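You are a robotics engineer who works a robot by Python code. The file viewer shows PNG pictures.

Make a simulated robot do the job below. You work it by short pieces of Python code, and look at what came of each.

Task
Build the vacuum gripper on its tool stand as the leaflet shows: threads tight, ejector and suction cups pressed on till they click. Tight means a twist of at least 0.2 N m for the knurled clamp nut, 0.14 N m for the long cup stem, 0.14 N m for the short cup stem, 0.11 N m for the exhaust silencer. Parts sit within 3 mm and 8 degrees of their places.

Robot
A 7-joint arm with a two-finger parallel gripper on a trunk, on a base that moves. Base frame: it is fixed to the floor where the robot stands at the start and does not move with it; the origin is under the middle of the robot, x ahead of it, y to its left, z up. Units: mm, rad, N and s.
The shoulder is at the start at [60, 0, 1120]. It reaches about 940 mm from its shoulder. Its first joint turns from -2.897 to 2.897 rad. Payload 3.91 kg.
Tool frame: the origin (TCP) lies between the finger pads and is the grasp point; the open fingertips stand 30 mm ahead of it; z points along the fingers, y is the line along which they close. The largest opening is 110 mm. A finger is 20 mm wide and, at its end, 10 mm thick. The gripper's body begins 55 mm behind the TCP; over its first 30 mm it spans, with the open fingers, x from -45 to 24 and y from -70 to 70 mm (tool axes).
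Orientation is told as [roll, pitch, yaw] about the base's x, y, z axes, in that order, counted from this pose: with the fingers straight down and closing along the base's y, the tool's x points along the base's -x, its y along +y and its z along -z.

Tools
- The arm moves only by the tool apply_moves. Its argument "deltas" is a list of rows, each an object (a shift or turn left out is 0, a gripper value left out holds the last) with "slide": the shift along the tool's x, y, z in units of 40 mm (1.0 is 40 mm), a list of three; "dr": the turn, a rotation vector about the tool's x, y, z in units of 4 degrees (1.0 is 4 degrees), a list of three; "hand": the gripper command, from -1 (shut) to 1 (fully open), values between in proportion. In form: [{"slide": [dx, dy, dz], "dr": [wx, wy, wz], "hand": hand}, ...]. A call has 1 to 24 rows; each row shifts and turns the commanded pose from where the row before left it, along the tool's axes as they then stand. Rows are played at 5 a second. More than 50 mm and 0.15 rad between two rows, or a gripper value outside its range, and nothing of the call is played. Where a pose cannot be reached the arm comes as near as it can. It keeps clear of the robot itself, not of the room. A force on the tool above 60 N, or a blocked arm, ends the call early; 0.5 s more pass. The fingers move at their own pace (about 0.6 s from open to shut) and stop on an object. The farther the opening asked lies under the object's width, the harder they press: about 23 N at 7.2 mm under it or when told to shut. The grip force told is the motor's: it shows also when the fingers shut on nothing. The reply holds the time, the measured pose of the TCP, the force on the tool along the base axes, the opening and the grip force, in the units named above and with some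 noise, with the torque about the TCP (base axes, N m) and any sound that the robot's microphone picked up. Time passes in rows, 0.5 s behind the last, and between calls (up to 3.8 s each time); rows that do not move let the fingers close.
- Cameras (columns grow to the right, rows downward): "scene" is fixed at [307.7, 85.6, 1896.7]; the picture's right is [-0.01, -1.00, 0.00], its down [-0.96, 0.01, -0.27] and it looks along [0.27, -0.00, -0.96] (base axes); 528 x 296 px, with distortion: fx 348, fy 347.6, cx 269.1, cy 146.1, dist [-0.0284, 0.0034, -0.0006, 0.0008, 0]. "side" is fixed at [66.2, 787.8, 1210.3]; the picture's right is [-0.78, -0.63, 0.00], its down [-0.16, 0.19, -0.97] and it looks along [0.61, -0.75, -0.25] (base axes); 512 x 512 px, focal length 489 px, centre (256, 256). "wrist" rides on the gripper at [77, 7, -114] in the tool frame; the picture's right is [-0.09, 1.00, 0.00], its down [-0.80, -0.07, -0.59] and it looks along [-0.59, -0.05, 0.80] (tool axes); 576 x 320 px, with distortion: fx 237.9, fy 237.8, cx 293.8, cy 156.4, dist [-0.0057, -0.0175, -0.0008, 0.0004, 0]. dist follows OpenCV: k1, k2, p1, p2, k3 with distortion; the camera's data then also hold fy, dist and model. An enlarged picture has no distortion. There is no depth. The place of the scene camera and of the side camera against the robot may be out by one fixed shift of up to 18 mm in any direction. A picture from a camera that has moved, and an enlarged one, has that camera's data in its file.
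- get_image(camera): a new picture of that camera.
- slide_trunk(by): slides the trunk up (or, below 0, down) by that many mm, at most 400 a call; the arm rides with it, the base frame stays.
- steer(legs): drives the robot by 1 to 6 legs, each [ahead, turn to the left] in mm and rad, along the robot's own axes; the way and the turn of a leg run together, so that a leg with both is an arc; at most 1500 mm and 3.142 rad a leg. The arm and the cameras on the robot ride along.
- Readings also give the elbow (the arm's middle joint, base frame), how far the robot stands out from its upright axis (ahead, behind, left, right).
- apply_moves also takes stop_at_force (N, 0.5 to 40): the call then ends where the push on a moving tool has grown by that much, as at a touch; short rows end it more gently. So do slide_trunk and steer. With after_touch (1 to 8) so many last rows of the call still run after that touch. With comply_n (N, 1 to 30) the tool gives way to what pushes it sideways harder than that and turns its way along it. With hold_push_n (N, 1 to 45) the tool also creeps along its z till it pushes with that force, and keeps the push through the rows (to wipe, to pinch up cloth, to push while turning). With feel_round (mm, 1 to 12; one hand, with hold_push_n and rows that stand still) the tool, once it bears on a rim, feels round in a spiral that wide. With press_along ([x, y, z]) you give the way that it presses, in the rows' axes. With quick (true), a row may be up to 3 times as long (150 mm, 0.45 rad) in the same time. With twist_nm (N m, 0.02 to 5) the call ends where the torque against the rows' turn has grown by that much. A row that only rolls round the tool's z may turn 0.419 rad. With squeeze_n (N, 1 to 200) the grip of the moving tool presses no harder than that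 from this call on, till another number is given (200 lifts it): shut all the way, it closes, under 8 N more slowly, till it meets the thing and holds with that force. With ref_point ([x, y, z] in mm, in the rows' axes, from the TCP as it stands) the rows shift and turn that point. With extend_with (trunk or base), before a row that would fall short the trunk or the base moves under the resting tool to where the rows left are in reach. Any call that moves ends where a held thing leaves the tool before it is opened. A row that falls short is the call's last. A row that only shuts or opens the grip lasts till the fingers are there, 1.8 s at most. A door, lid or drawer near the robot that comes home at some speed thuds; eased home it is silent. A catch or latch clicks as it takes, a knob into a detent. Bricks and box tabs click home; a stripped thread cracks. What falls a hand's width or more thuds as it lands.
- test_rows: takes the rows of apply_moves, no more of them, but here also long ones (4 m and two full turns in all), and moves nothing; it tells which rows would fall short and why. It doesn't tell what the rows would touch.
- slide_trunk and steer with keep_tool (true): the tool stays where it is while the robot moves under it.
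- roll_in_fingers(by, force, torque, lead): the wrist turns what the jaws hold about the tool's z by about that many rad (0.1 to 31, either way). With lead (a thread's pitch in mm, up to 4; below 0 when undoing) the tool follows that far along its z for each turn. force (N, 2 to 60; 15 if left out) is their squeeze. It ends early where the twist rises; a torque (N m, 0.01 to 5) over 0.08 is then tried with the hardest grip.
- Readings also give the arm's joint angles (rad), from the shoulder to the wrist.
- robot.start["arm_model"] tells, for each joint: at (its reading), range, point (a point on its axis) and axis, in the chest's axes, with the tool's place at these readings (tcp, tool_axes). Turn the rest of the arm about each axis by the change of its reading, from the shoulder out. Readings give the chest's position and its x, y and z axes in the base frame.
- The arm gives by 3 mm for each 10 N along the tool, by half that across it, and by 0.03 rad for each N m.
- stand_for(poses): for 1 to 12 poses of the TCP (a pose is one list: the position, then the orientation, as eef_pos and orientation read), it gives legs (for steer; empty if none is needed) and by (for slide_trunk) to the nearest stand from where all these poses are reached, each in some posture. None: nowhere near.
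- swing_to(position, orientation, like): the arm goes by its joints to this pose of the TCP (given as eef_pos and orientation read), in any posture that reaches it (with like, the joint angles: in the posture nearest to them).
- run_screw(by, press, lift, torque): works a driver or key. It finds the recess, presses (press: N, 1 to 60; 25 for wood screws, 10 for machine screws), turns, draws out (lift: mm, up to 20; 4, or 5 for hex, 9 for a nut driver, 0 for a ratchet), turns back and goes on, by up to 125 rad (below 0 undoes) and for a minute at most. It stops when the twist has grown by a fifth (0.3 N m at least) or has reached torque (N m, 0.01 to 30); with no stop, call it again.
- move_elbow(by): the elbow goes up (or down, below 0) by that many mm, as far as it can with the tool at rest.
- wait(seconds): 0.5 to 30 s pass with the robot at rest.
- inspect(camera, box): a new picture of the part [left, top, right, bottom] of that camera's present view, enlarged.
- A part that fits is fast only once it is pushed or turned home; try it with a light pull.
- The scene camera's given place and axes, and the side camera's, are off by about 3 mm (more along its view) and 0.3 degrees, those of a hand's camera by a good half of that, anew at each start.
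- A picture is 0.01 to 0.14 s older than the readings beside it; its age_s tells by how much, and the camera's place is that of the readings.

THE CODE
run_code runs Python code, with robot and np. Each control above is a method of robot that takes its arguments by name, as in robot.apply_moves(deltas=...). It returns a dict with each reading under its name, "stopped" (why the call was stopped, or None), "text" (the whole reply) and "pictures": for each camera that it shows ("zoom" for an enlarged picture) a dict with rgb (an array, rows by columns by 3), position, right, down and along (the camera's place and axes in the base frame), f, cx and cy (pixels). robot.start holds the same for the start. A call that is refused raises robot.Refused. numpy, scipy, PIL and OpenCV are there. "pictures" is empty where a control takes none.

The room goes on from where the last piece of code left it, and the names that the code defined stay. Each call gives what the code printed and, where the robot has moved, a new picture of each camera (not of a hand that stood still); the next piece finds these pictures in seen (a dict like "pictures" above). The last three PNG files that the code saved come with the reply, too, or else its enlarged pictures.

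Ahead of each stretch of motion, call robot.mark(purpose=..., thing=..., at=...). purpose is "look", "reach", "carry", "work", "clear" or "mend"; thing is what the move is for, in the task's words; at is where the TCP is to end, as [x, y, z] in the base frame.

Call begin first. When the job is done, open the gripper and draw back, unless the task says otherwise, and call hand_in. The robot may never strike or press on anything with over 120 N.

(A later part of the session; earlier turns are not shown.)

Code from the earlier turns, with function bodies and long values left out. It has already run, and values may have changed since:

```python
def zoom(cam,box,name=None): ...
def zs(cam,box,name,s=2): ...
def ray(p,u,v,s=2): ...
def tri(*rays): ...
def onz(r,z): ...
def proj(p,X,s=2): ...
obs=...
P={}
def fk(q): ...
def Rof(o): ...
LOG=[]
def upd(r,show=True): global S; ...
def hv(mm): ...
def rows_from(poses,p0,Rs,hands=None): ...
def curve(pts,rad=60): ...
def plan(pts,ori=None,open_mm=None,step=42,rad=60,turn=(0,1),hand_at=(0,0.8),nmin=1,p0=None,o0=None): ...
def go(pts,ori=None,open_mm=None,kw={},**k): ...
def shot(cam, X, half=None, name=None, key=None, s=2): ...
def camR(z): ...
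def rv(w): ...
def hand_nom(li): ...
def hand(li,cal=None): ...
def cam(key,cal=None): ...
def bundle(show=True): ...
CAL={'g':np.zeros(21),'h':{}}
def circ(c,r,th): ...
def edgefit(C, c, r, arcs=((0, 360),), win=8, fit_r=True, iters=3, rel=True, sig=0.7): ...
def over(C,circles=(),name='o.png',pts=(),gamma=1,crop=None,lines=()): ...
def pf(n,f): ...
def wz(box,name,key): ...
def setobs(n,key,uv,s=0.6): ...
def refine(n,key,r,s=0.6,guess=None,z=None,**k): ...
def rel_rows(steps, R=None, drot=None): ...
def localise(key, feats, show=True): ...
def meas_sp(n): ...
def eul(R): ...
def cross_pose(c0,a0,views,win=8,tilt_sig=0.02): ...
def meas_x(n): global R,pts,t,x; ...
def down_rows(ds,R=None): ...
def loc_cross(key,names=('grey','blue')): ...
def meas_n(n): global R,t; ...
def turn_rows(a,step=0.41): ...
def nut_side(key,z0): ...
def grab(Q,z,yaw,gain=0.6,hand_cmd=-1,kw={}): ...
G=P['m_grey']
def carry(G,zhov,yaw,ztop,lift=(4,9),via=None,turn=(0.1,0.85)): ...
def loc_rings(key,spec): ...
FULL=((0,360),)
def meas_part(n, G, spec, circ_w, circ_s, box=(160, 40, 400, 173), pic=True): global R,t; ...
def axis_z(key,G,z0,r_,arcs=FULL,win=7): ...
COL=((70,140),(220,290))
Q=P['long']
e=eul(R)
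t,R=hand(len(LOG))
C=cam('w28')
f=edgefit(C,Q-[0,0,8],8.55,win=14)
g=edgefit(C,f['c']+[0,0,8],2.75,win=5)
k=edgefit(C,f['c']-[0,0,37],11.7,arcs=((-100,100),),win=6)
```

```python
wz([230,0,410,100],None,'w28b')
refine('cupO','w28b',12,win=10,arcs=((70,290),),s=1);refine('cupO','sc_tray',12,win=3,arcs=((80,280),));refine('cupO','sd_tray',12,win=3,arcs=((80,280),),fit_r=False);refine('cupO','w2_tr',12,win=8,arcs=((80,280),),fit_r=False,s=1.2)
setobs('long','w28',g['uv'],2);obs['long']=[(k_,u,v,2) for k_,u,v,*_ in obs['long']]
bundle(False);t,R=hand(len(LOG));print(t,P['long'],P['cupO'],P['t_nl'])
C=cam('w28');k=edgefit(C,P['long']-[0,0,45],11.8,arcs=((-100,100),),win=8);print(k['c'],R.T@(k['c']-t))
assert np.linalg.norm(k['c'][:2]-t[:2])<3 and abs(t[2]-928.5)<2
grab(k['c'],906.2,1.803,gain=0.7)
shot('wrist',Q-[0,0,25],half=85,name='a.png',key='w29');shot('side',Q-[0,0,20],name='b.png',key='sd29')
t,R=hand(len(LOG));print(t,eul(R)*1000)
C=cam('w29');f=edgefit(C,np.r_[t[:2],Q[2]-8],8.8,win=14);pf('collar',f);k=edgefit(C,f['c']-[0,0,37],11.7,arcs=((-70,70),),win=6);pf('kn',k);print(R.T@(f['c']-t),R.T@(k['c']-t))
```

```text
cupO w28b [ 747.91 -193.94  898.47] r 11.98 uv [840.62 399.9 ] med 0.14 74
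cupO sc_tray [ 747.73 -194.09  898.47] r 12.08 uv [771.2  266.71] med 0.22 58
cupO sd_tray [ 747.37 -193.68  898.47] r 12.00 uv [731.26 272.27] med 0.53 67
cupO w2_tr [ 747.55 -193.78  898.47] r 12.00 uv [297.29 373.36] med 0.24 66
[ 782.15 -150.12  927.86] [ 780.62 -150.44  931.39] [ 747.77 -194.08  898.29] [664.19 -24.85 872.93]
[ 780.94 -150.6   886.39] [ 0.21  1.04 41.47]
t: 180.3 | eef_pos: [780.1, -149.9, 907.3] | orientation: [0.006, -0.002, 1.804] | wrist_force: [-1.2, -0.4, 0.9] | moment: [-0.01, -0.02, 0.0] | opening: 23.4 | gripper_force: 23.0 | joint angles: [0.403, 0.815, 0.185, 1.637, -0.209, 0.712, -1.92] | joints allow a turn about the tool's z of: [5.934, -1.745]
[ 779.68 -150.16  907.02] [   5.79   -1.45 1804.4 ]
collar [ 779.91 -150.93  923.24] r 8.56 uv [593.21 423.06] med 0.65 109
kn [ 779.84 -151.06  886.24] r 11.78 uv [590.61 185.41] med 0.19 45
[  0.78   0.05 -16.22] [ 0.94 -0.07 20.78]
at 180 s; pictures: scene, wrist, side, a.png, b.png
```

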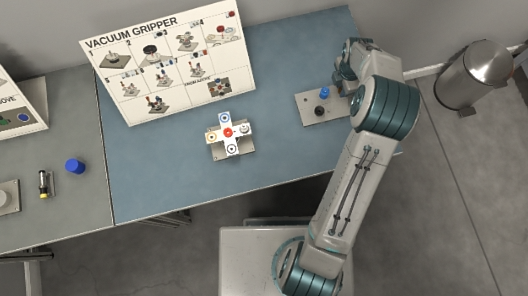

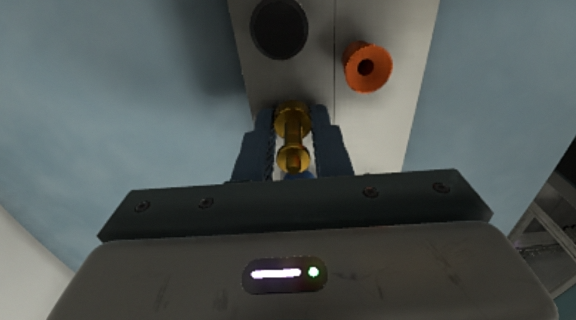

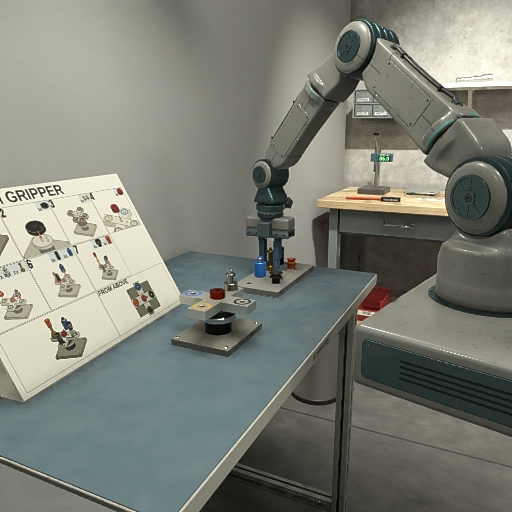

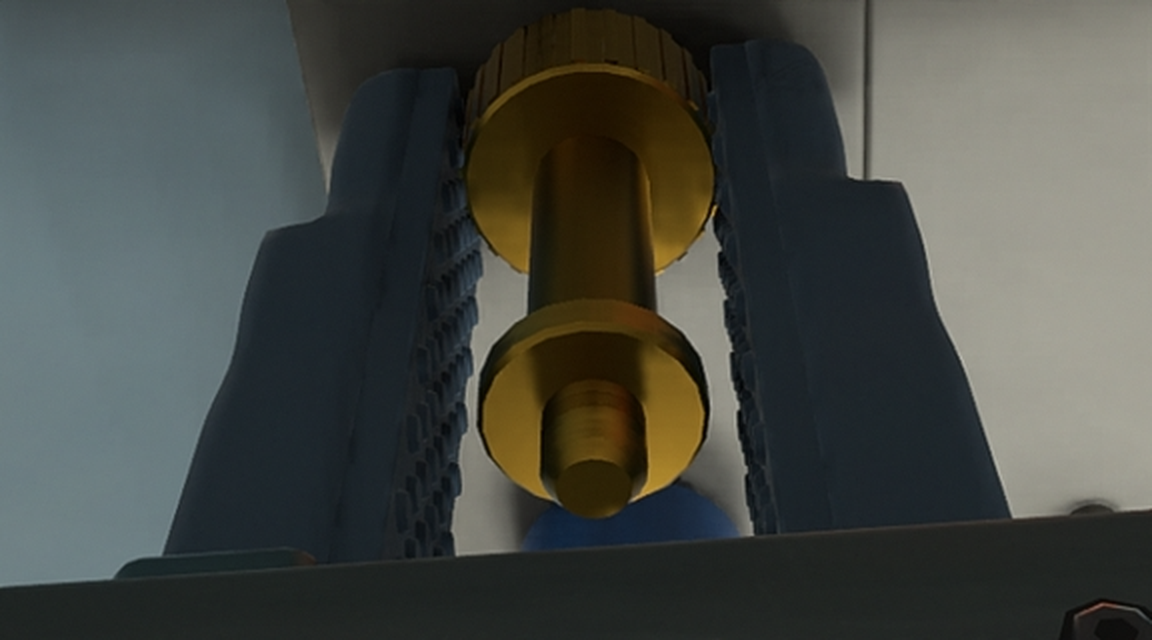

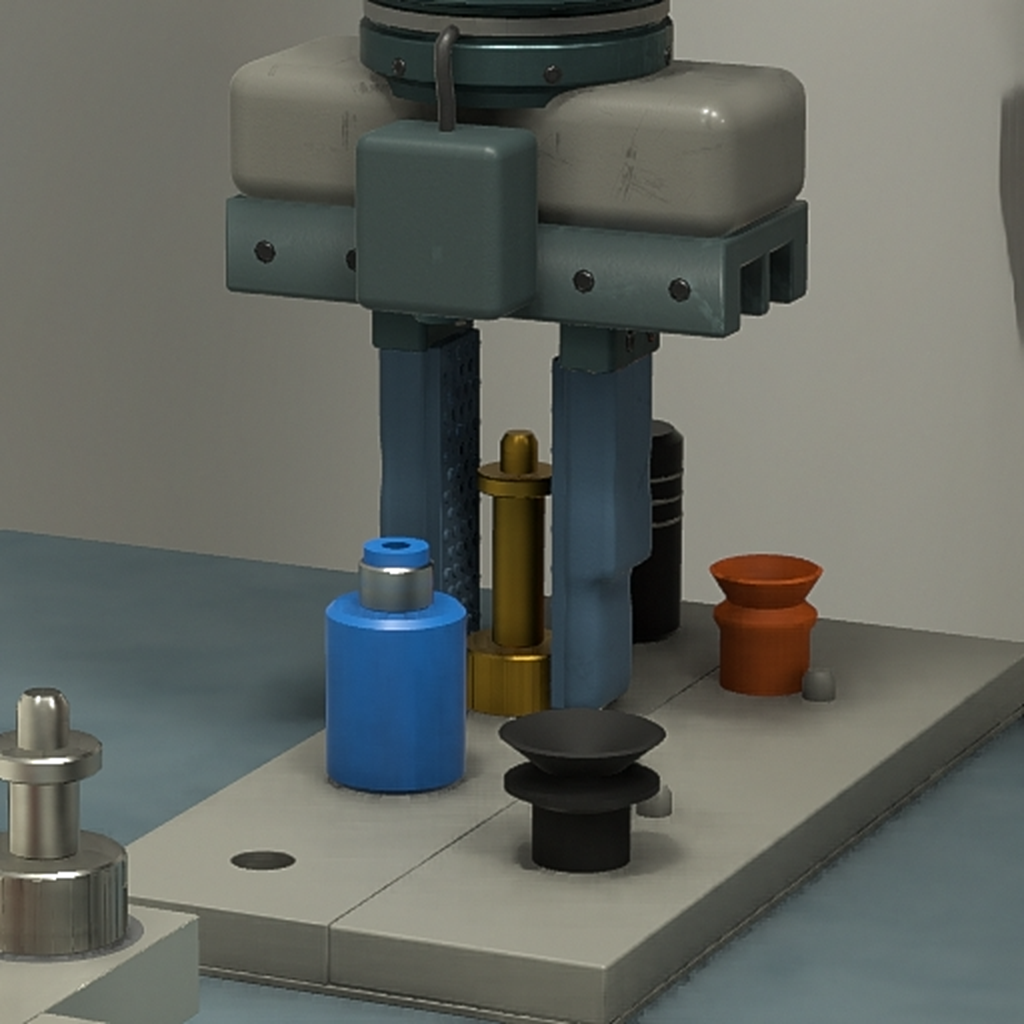

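```python
G=P['m_gold'];robot.mark(purpose='carry',thing='long cup stem',at=[G[0],G[1],971])
carry(G-Rof([0,0,2.4])@np.array([0.8,0,0]),980,2.4,1042)
X=meas_part(30,G,[('blue',FULL),('blk',FULL)],(-24.3,2.8,FULL),(-16.1,8.8,COL),box=(140,10,440,177))
```

```text
t: 184.8 | eef_pos: [616.6, 249.8, 980.8] | orientation: [-0.005, 0.004, 2.399] | wrist_force: [-0.9, -0.5, -1.0] | moment: [0.01, -0.01, 0.0] | opening: 23.4 | gripper_force: 22.8 | joint angles: [-0.232, 0.503, 0.443, 2.033, -0.342, 0.672, -1.501] | joints allow a turn about the tool's z of: [5.76, -2.094]
hand corr [-0.14  0.45 -0.09  0.08 -0.1   0.91] [-0.4   0.72  0.44 -0.8 ]
hand [616.37 250.58 980.59] [  -4.79    4.51 2399.47] in hand [  0.25   0.15 -23.54] off [ 1.6  -0.77 71.44] [0.07, 0.07] 0.28372046709335597 0.7808333798984004
at 185 s; pictures: scene, wrist, side, a.png, b.png
```

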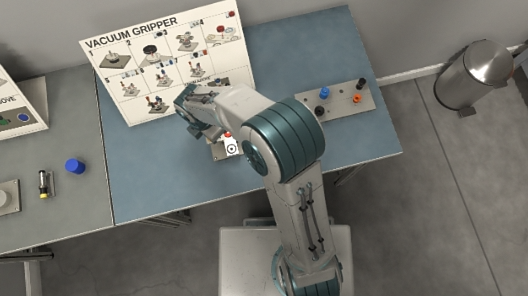

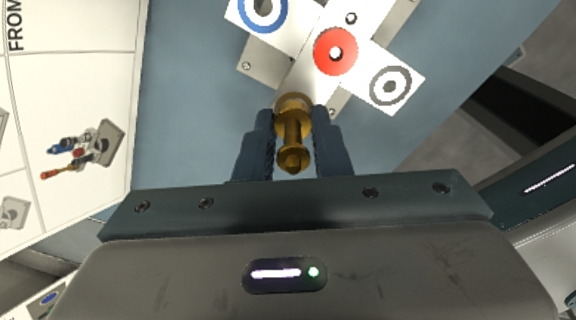

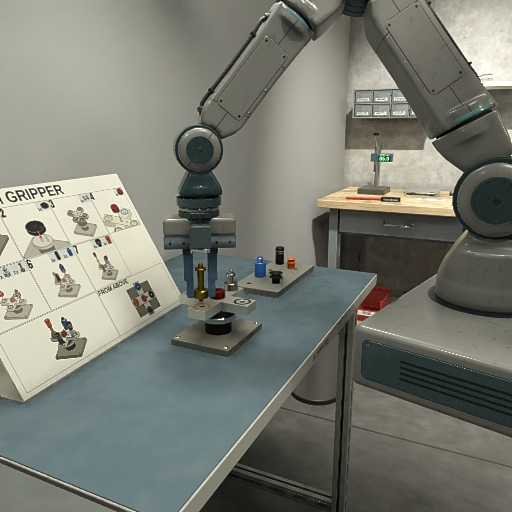

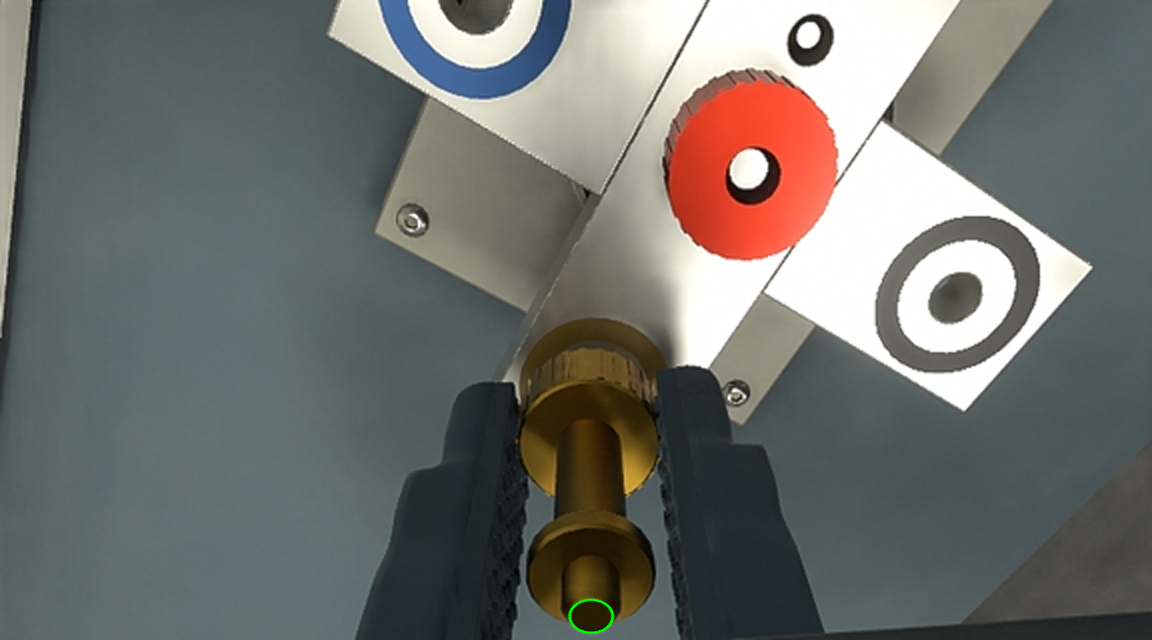

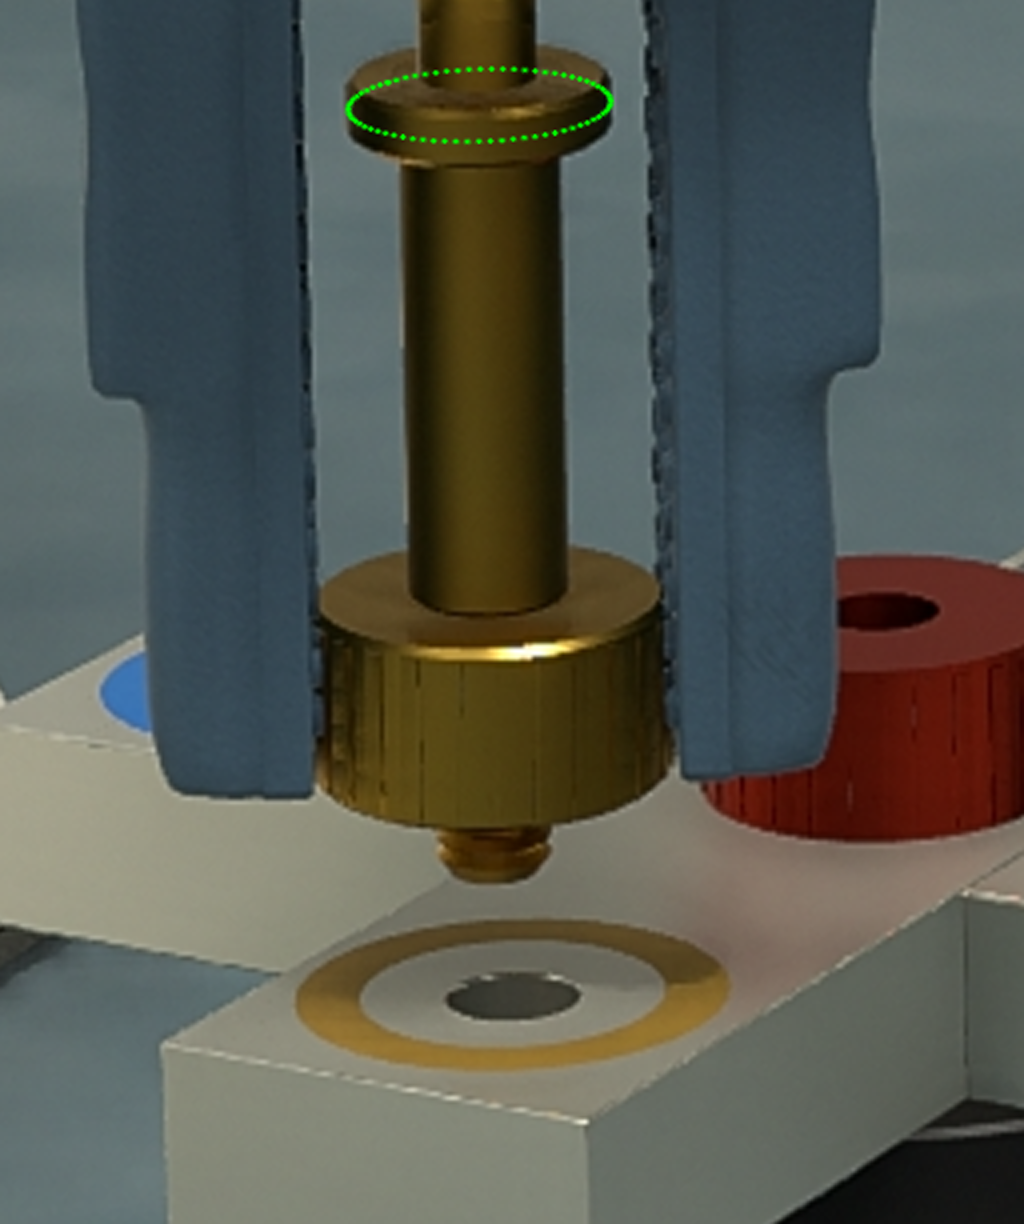

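```python
KW=((-70,70),);KS=((-60,60),(110,140),(220,250))
X=meas_part(30,G,[('blue',FULL),('blk',FULL),('gold',((-50,50),))],(19.7,11.78,KW),(19.7,12.0,KS),box=(190,0,440,139))
axis_z('sd30',X,X[2]-13,12.2,((-70,70),));axis_z('sd30',X,X[2]-20,2.6,((-70,70),))
```

```text
hand corr [-0.19  0.44 -0.05  0.1  -0.14  1.28] [-0.58  0.71  0.38 -0.84  0.5   0.09]
hand [616.32 250.57 980.62] [  -4.83    4.53 2399.83] in hand [ 1.36  0.15 19.81] off [ 2.65 -1.5  28.13] [0.09, 0.09] 0.1710601869069296 0.32895334856791003
z 948.03 over cross -12.79 [0.05, 0.05] 0.72
z 940.57 over cross -20.25 [0.16, 0.16] 0.25
at 185 s; pictures: a.png, b.png
```

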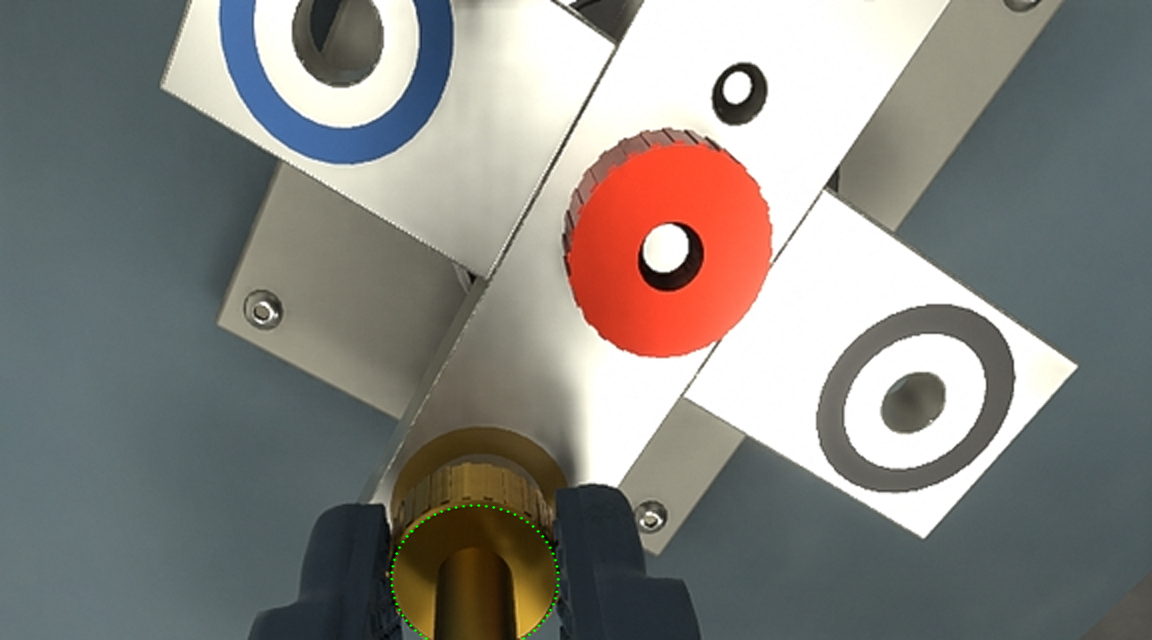

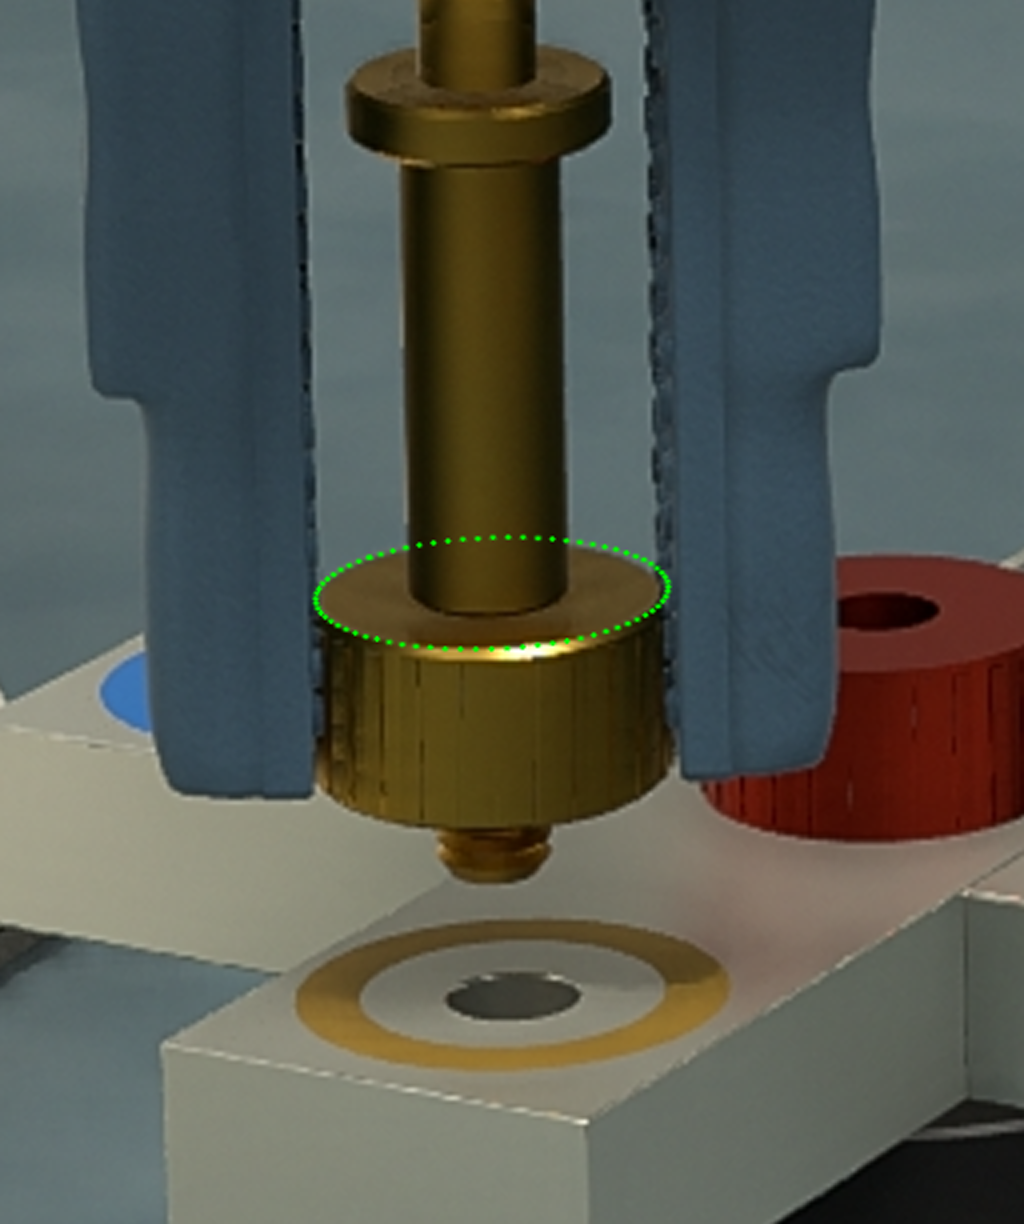

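```python
rows=rel_rows([[-1.95,1.0,-2.5],[0,0,-2.5],[0,0,-2],[0,0,-1.5]]+[[0,0,-1.3]]*4,R,[0.0025,-0.0023,0])
r=upd(robot.apply_moves(deltas=rows,stop_at_force=5))
X=meas_part(31,G,[('blue',FULL),('blk',FULL)],(19.8,11.78,KW),(19.8,11.8,KS),box=(190,0,440,139))
```

```text
t: 186.8 | eef_pos: [613.5, 252.9, 971.4] | orientation: [-0.003, 0.004, 2.398] | wrist_force: [0.0, -0.2, 0.3] | moment: [-0.04, 0.05, 0.01] | opening: 23.4 | gripper_force: 23.1 | joint angles: [-0.248, 0.52, 0.433, 2.04, -0.356, 0.649, -1.482] | joints allow a turn about the tool's z of: [5.76, -2.094] | stopped in row 8: the force on the tool changed by as much as was asked; the commanded pose now lies on the row's line, as far along as the tool got
STOPPED stopped in row 8: the force on the tool changed by as much as was asked; the commanded pose now lies on the row's line, as far along as the tool got
hand corr [ 0.24 -0.43 -0.34  0.05 -0.21  1.71] [-0.54  0.94  0.68 -1.25]
hand [613.7  252.06 970.83] [  -2.78    3.21 2398.85] in hand [ 1.24 -0.03 20.15] off [ 0.03  0.19 18.  ] [0.01, 0.01] 0.20368105011683224 0.5232583667843268
at 187 s; pictures: scene, wrist, side, a.png, b.png
```

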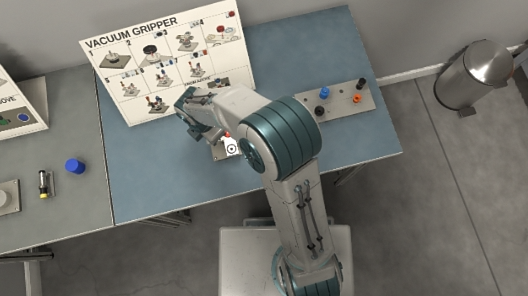

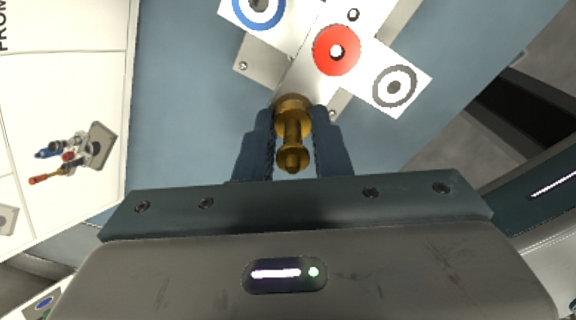

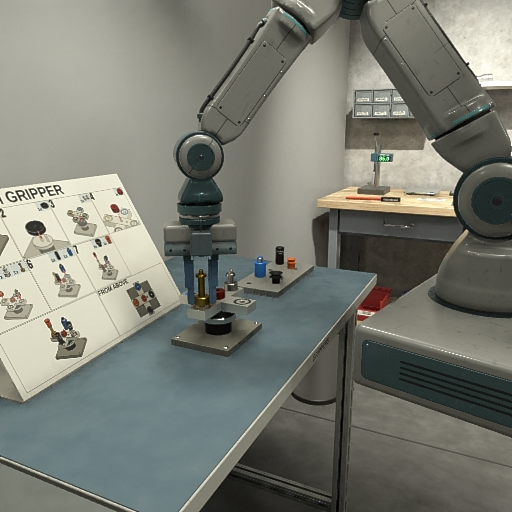

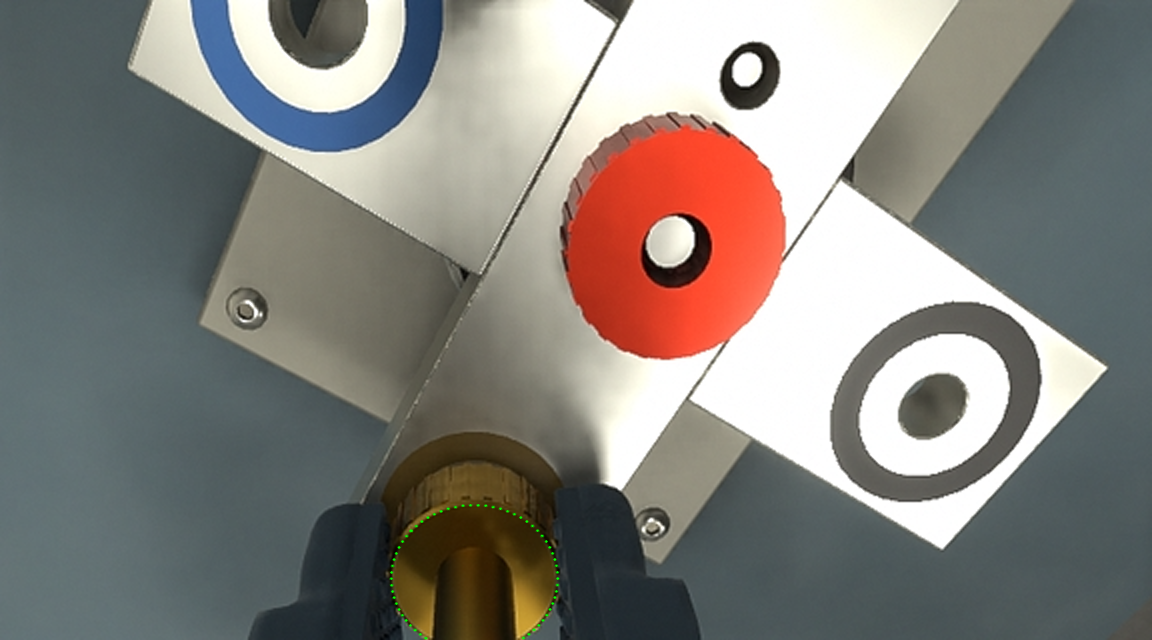

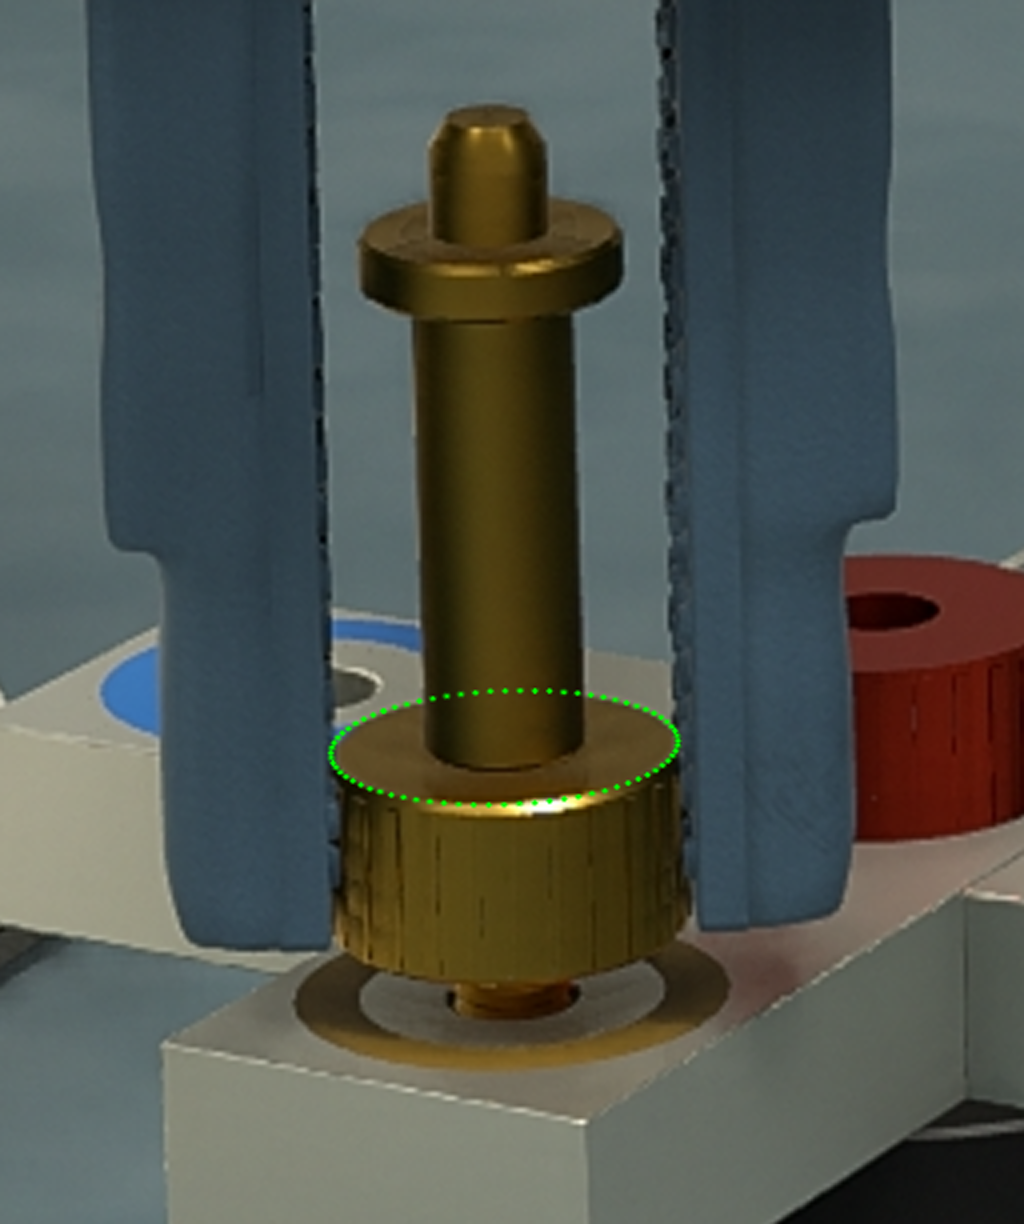

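```python
robot.mark(purpose='work',thing='long cup stem',at=[G[0],G[1],965.5])
r=upd(robot.apply_moves(deltas=[{}]+turn_rows(3.4),hold_push_n=5,twist_nm=0.12,ref_point=[1.0,0,0]))
X=meas_part(32,G,[('blue',FULL),('blk',FULL)],(20,11.78,KW),(20,11.8,KS),box=(140,10,440,177))
```

```text
t: 189.4 | eef_pos: [614.7, 248.6, 969.8] | orientation: [0.006, -0.004, -1.005] | wrist_force: [-1.3, -3.0, 2.4] | moment: [-0.04, 0.02, 0.02] | opening: 23.4 | gripper_force: 22.7 | joint angles: [-0.925, 0.517, -0.401, 2.039, 0.323, 0.642, 1.318] | joints allow a turn about the tool's z of: [2.443, -5.585]
poor ring blue 1.257262975035664 48
hand corr [ 0.98 -0.91 -0.32  0.99 -4.48 -5.69] [-2.29  9.9   2.23 -8.94]
hand [615.95 247.84 970.13] [    9.03    -5.53 -1009.95] in hand [ 0.78 -0.62 20.43] off [ 0.54 -2.88 17.  ] [0.64, 0.64] 0.19935827902589529 1.0130808037008219
at 189 s; pictures: scene, wrist, side, a.png, b.png
```

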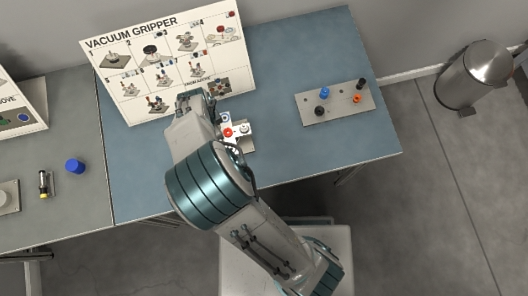

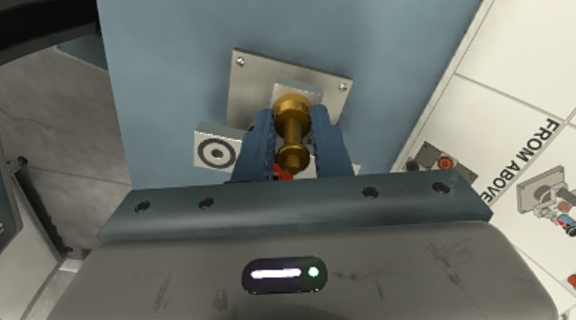

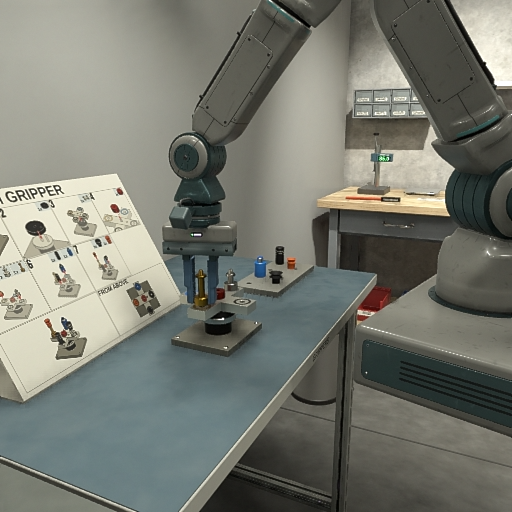

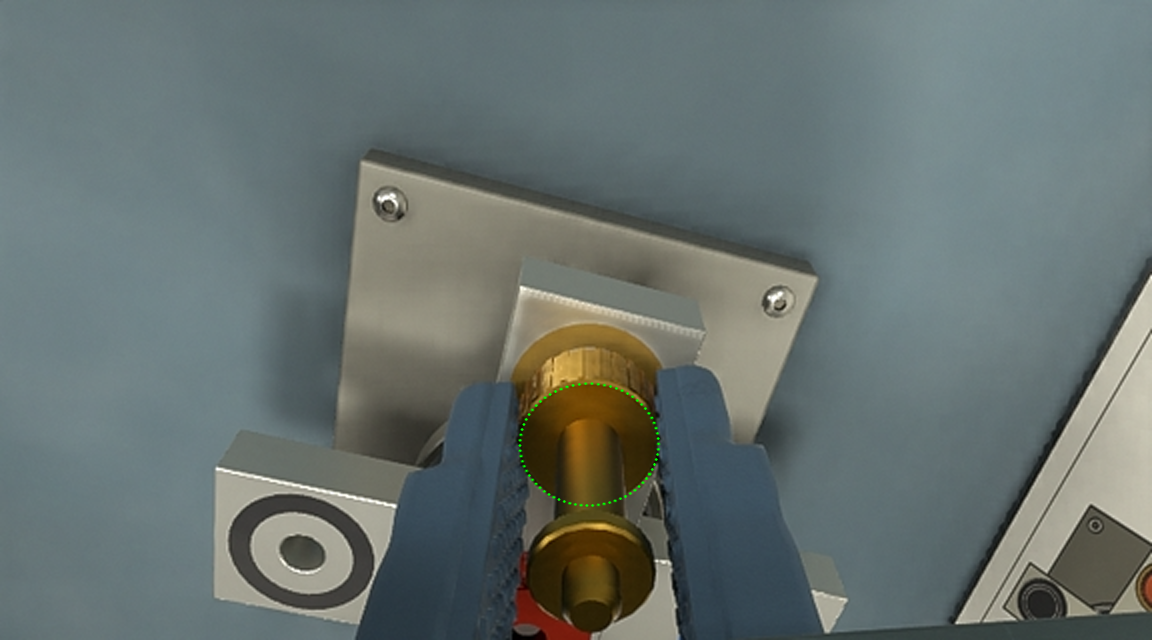

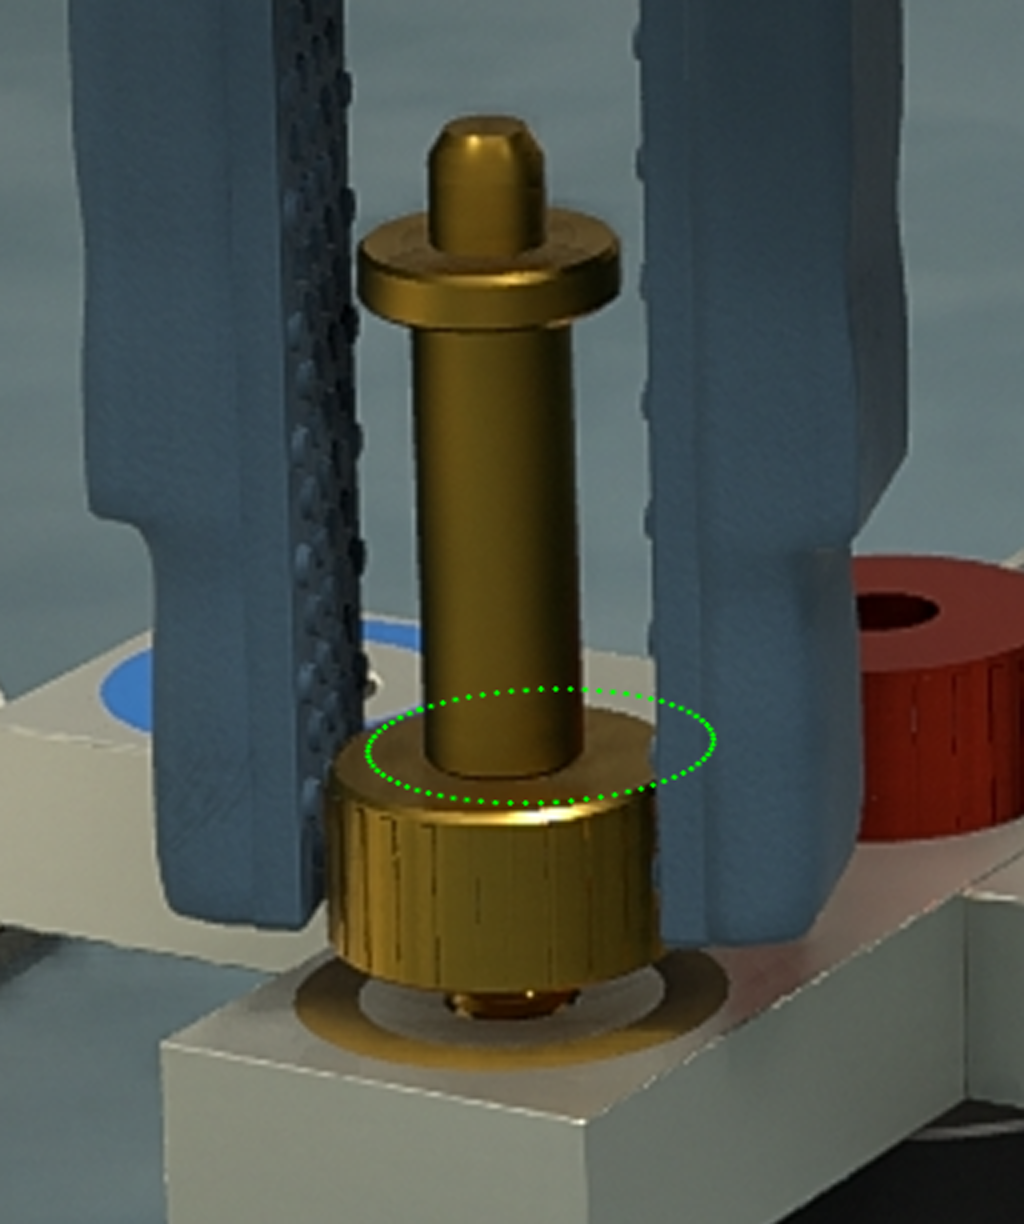

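```python
CAL['h'].pop(len(LOG),None)
upd(robot.apply_moves(deltas=rel_rows([[-0.6,0.3,0]])))
r=upd(robot.roll_in_fingers(by=29,force=15,torque=0.2,lead=1.2))
wz([140,0,440,167],'a.png','w33');shot('side',G+[0,0,15],name='b.png',key='sd33');print(hand(len(LOG))[0])
```

```text
t: 189.7 | eef_pos: [614.7, 248.6, 969.8] | orientation: [0.004, -0.004, -1.005] | wrist_force: [0.0, -3.9, 2.5] | moment: [-0.06, 0.03, 0.0] | opening: 23.4 | gripper_force: 22.8 | joint angles: [-0.925, 0.517, -0.401, 2.039, 0.323, 0.642, 1.318] | joints allow a turn about the tool's z of: [2.443, -5.585]
t: 248.5 | eef_pos: [615.1, 252.1, 964.2] | orientation: [0.005, -0.004, 0.455] | wrist_force: [0.2, 0.3, 0.7] | mean force: [-0.11, 0.02, 0.57] | moment: [-0.03, -0.01, 0.0] | opening: 37.2 | gripper_force: 0.1 | joint angles: [-0.604, 0.497, -0.012, 2.039, 0.017, 0.602, 0.126] | fingers rolled: 21.415 | strokes: 11 | stopped: the twist at the wrist rose to the torque asked for
STOPPED the twist at the wrist rose to the torque asked for
[615.85 251.8  964.49]
at 249 s; pictures: scene, wrist, side, a.png, b.png
```

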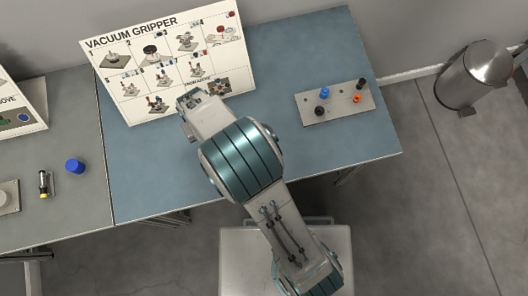

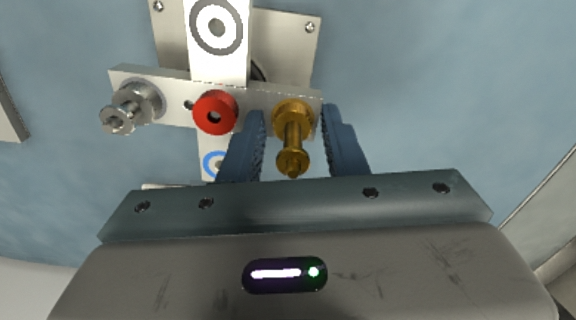

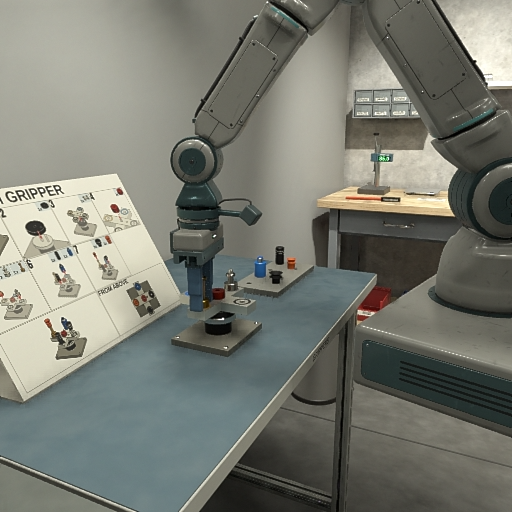

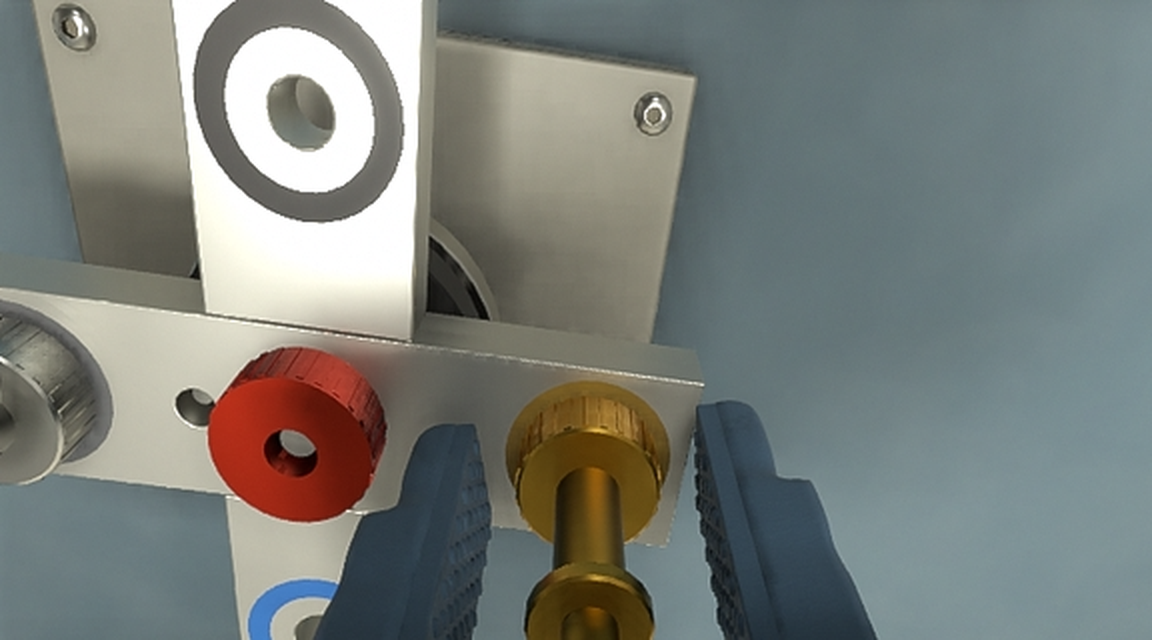

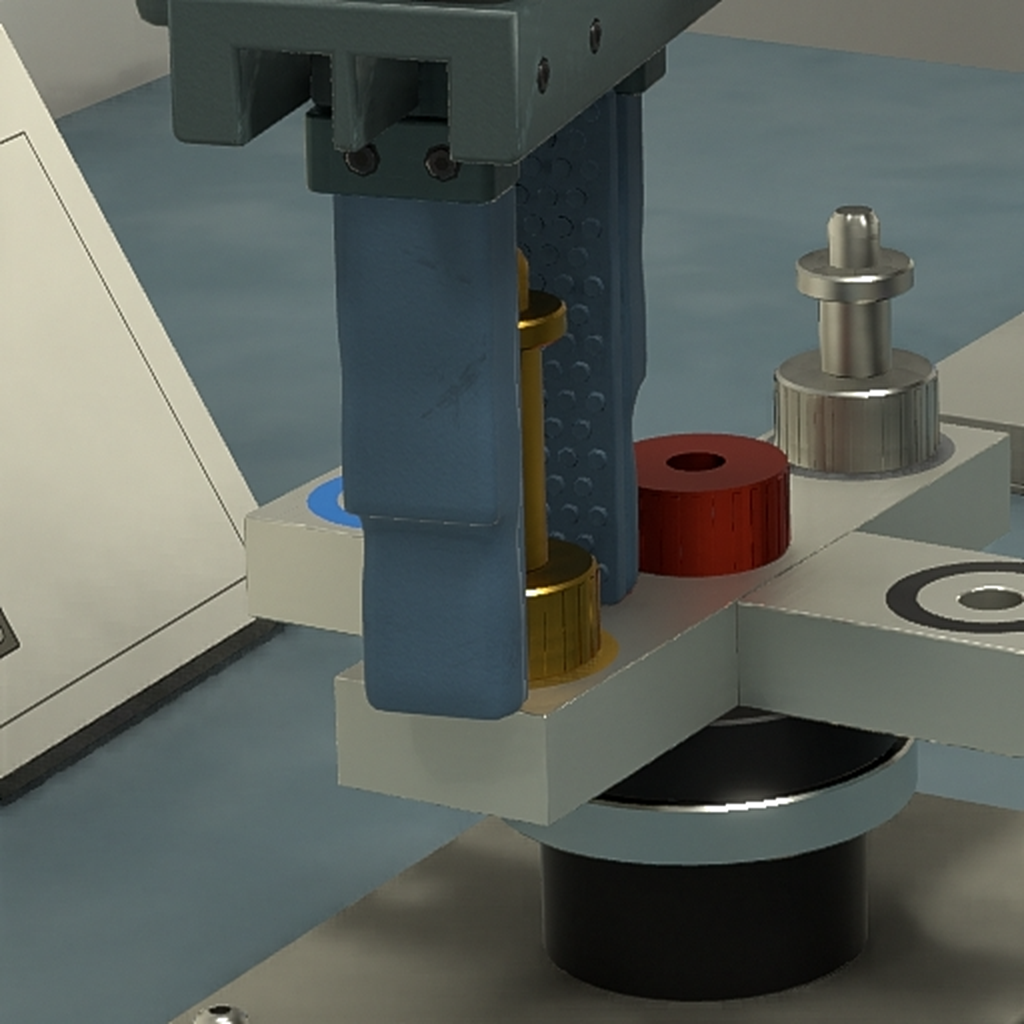

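```python
t,R=hand(len(LOG));Q=P['sil']
robot.mark(purpose='reach',thing='exhaust silencer',at=[Q[0],Q[1],921.3])
e=eul(R);e[:2]*=0.6
go([[t[0],t[1],1073],[Q[0],Q[1],1020],[Q[0],Q[1],943]],ori=1.8,open_mm=42,hand_at=(0.15,1),turn=(0.1,0.85),rad=45,p0=t-[0.5,0.4,0],o0=e)
wz([200,60,420,182],'a.png','w34');shot('side',Q-[0,0,10],name='b.png',key='sd34')
t,R=hand(len(LOG));print(t,eul(R)*1000)
shot('scene',P['stud'],key='sc34');shot('side',P['stud']+[0,0,10],key='sd34s',name='c.png')
for n in['blk','blue']:
    for key in['sc34','sd34s']: print(n,key,edgefit(cam(key),P['m_'+n],14.86,win=3)['c']-P['m_'+n])
axis_z('sd34s',P['m_gold'],945.6,11.8,KS);axis_z('sd34s',P['m_grey'],945.6,11.8,KS)
```

```text
t: 252.6 | eef_pos: [793.9, -208.4, 939.6] | orientation: [0.003, -0.001, 1.799] | wrist_force: [-0.6, 0.8, 0.0] | moment: [0.01, -0.05, -0.02] | opening: 42.2 | gripper_force: 0.1 | joint angles: [0.421, 0.813, 0.082, 1.501, -0.082, 0.833, -2.105] | joints allow a turn about the tool's z of: [5.934, -1.396]
[ 794.06 -208.63  939.95] [   1.56   -1.15 1798.79]
blk sc34 [-0.09  0.43  0.  ]
blk sd34s [-0.03  0.4   0.  ]
blue sc34 [ 0.17 -0.43  0.  ]
blue sd34s [-0.01 -0.43  0.  ]
z 945.75 over cross 13.06 [0.2, 0.2] 0.37
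z 944.83 over cross 12.17 [0.36, 0.36] 0.53
at 253 s; pictures: scene, wrist, side, a.png, b.png, c.png
```

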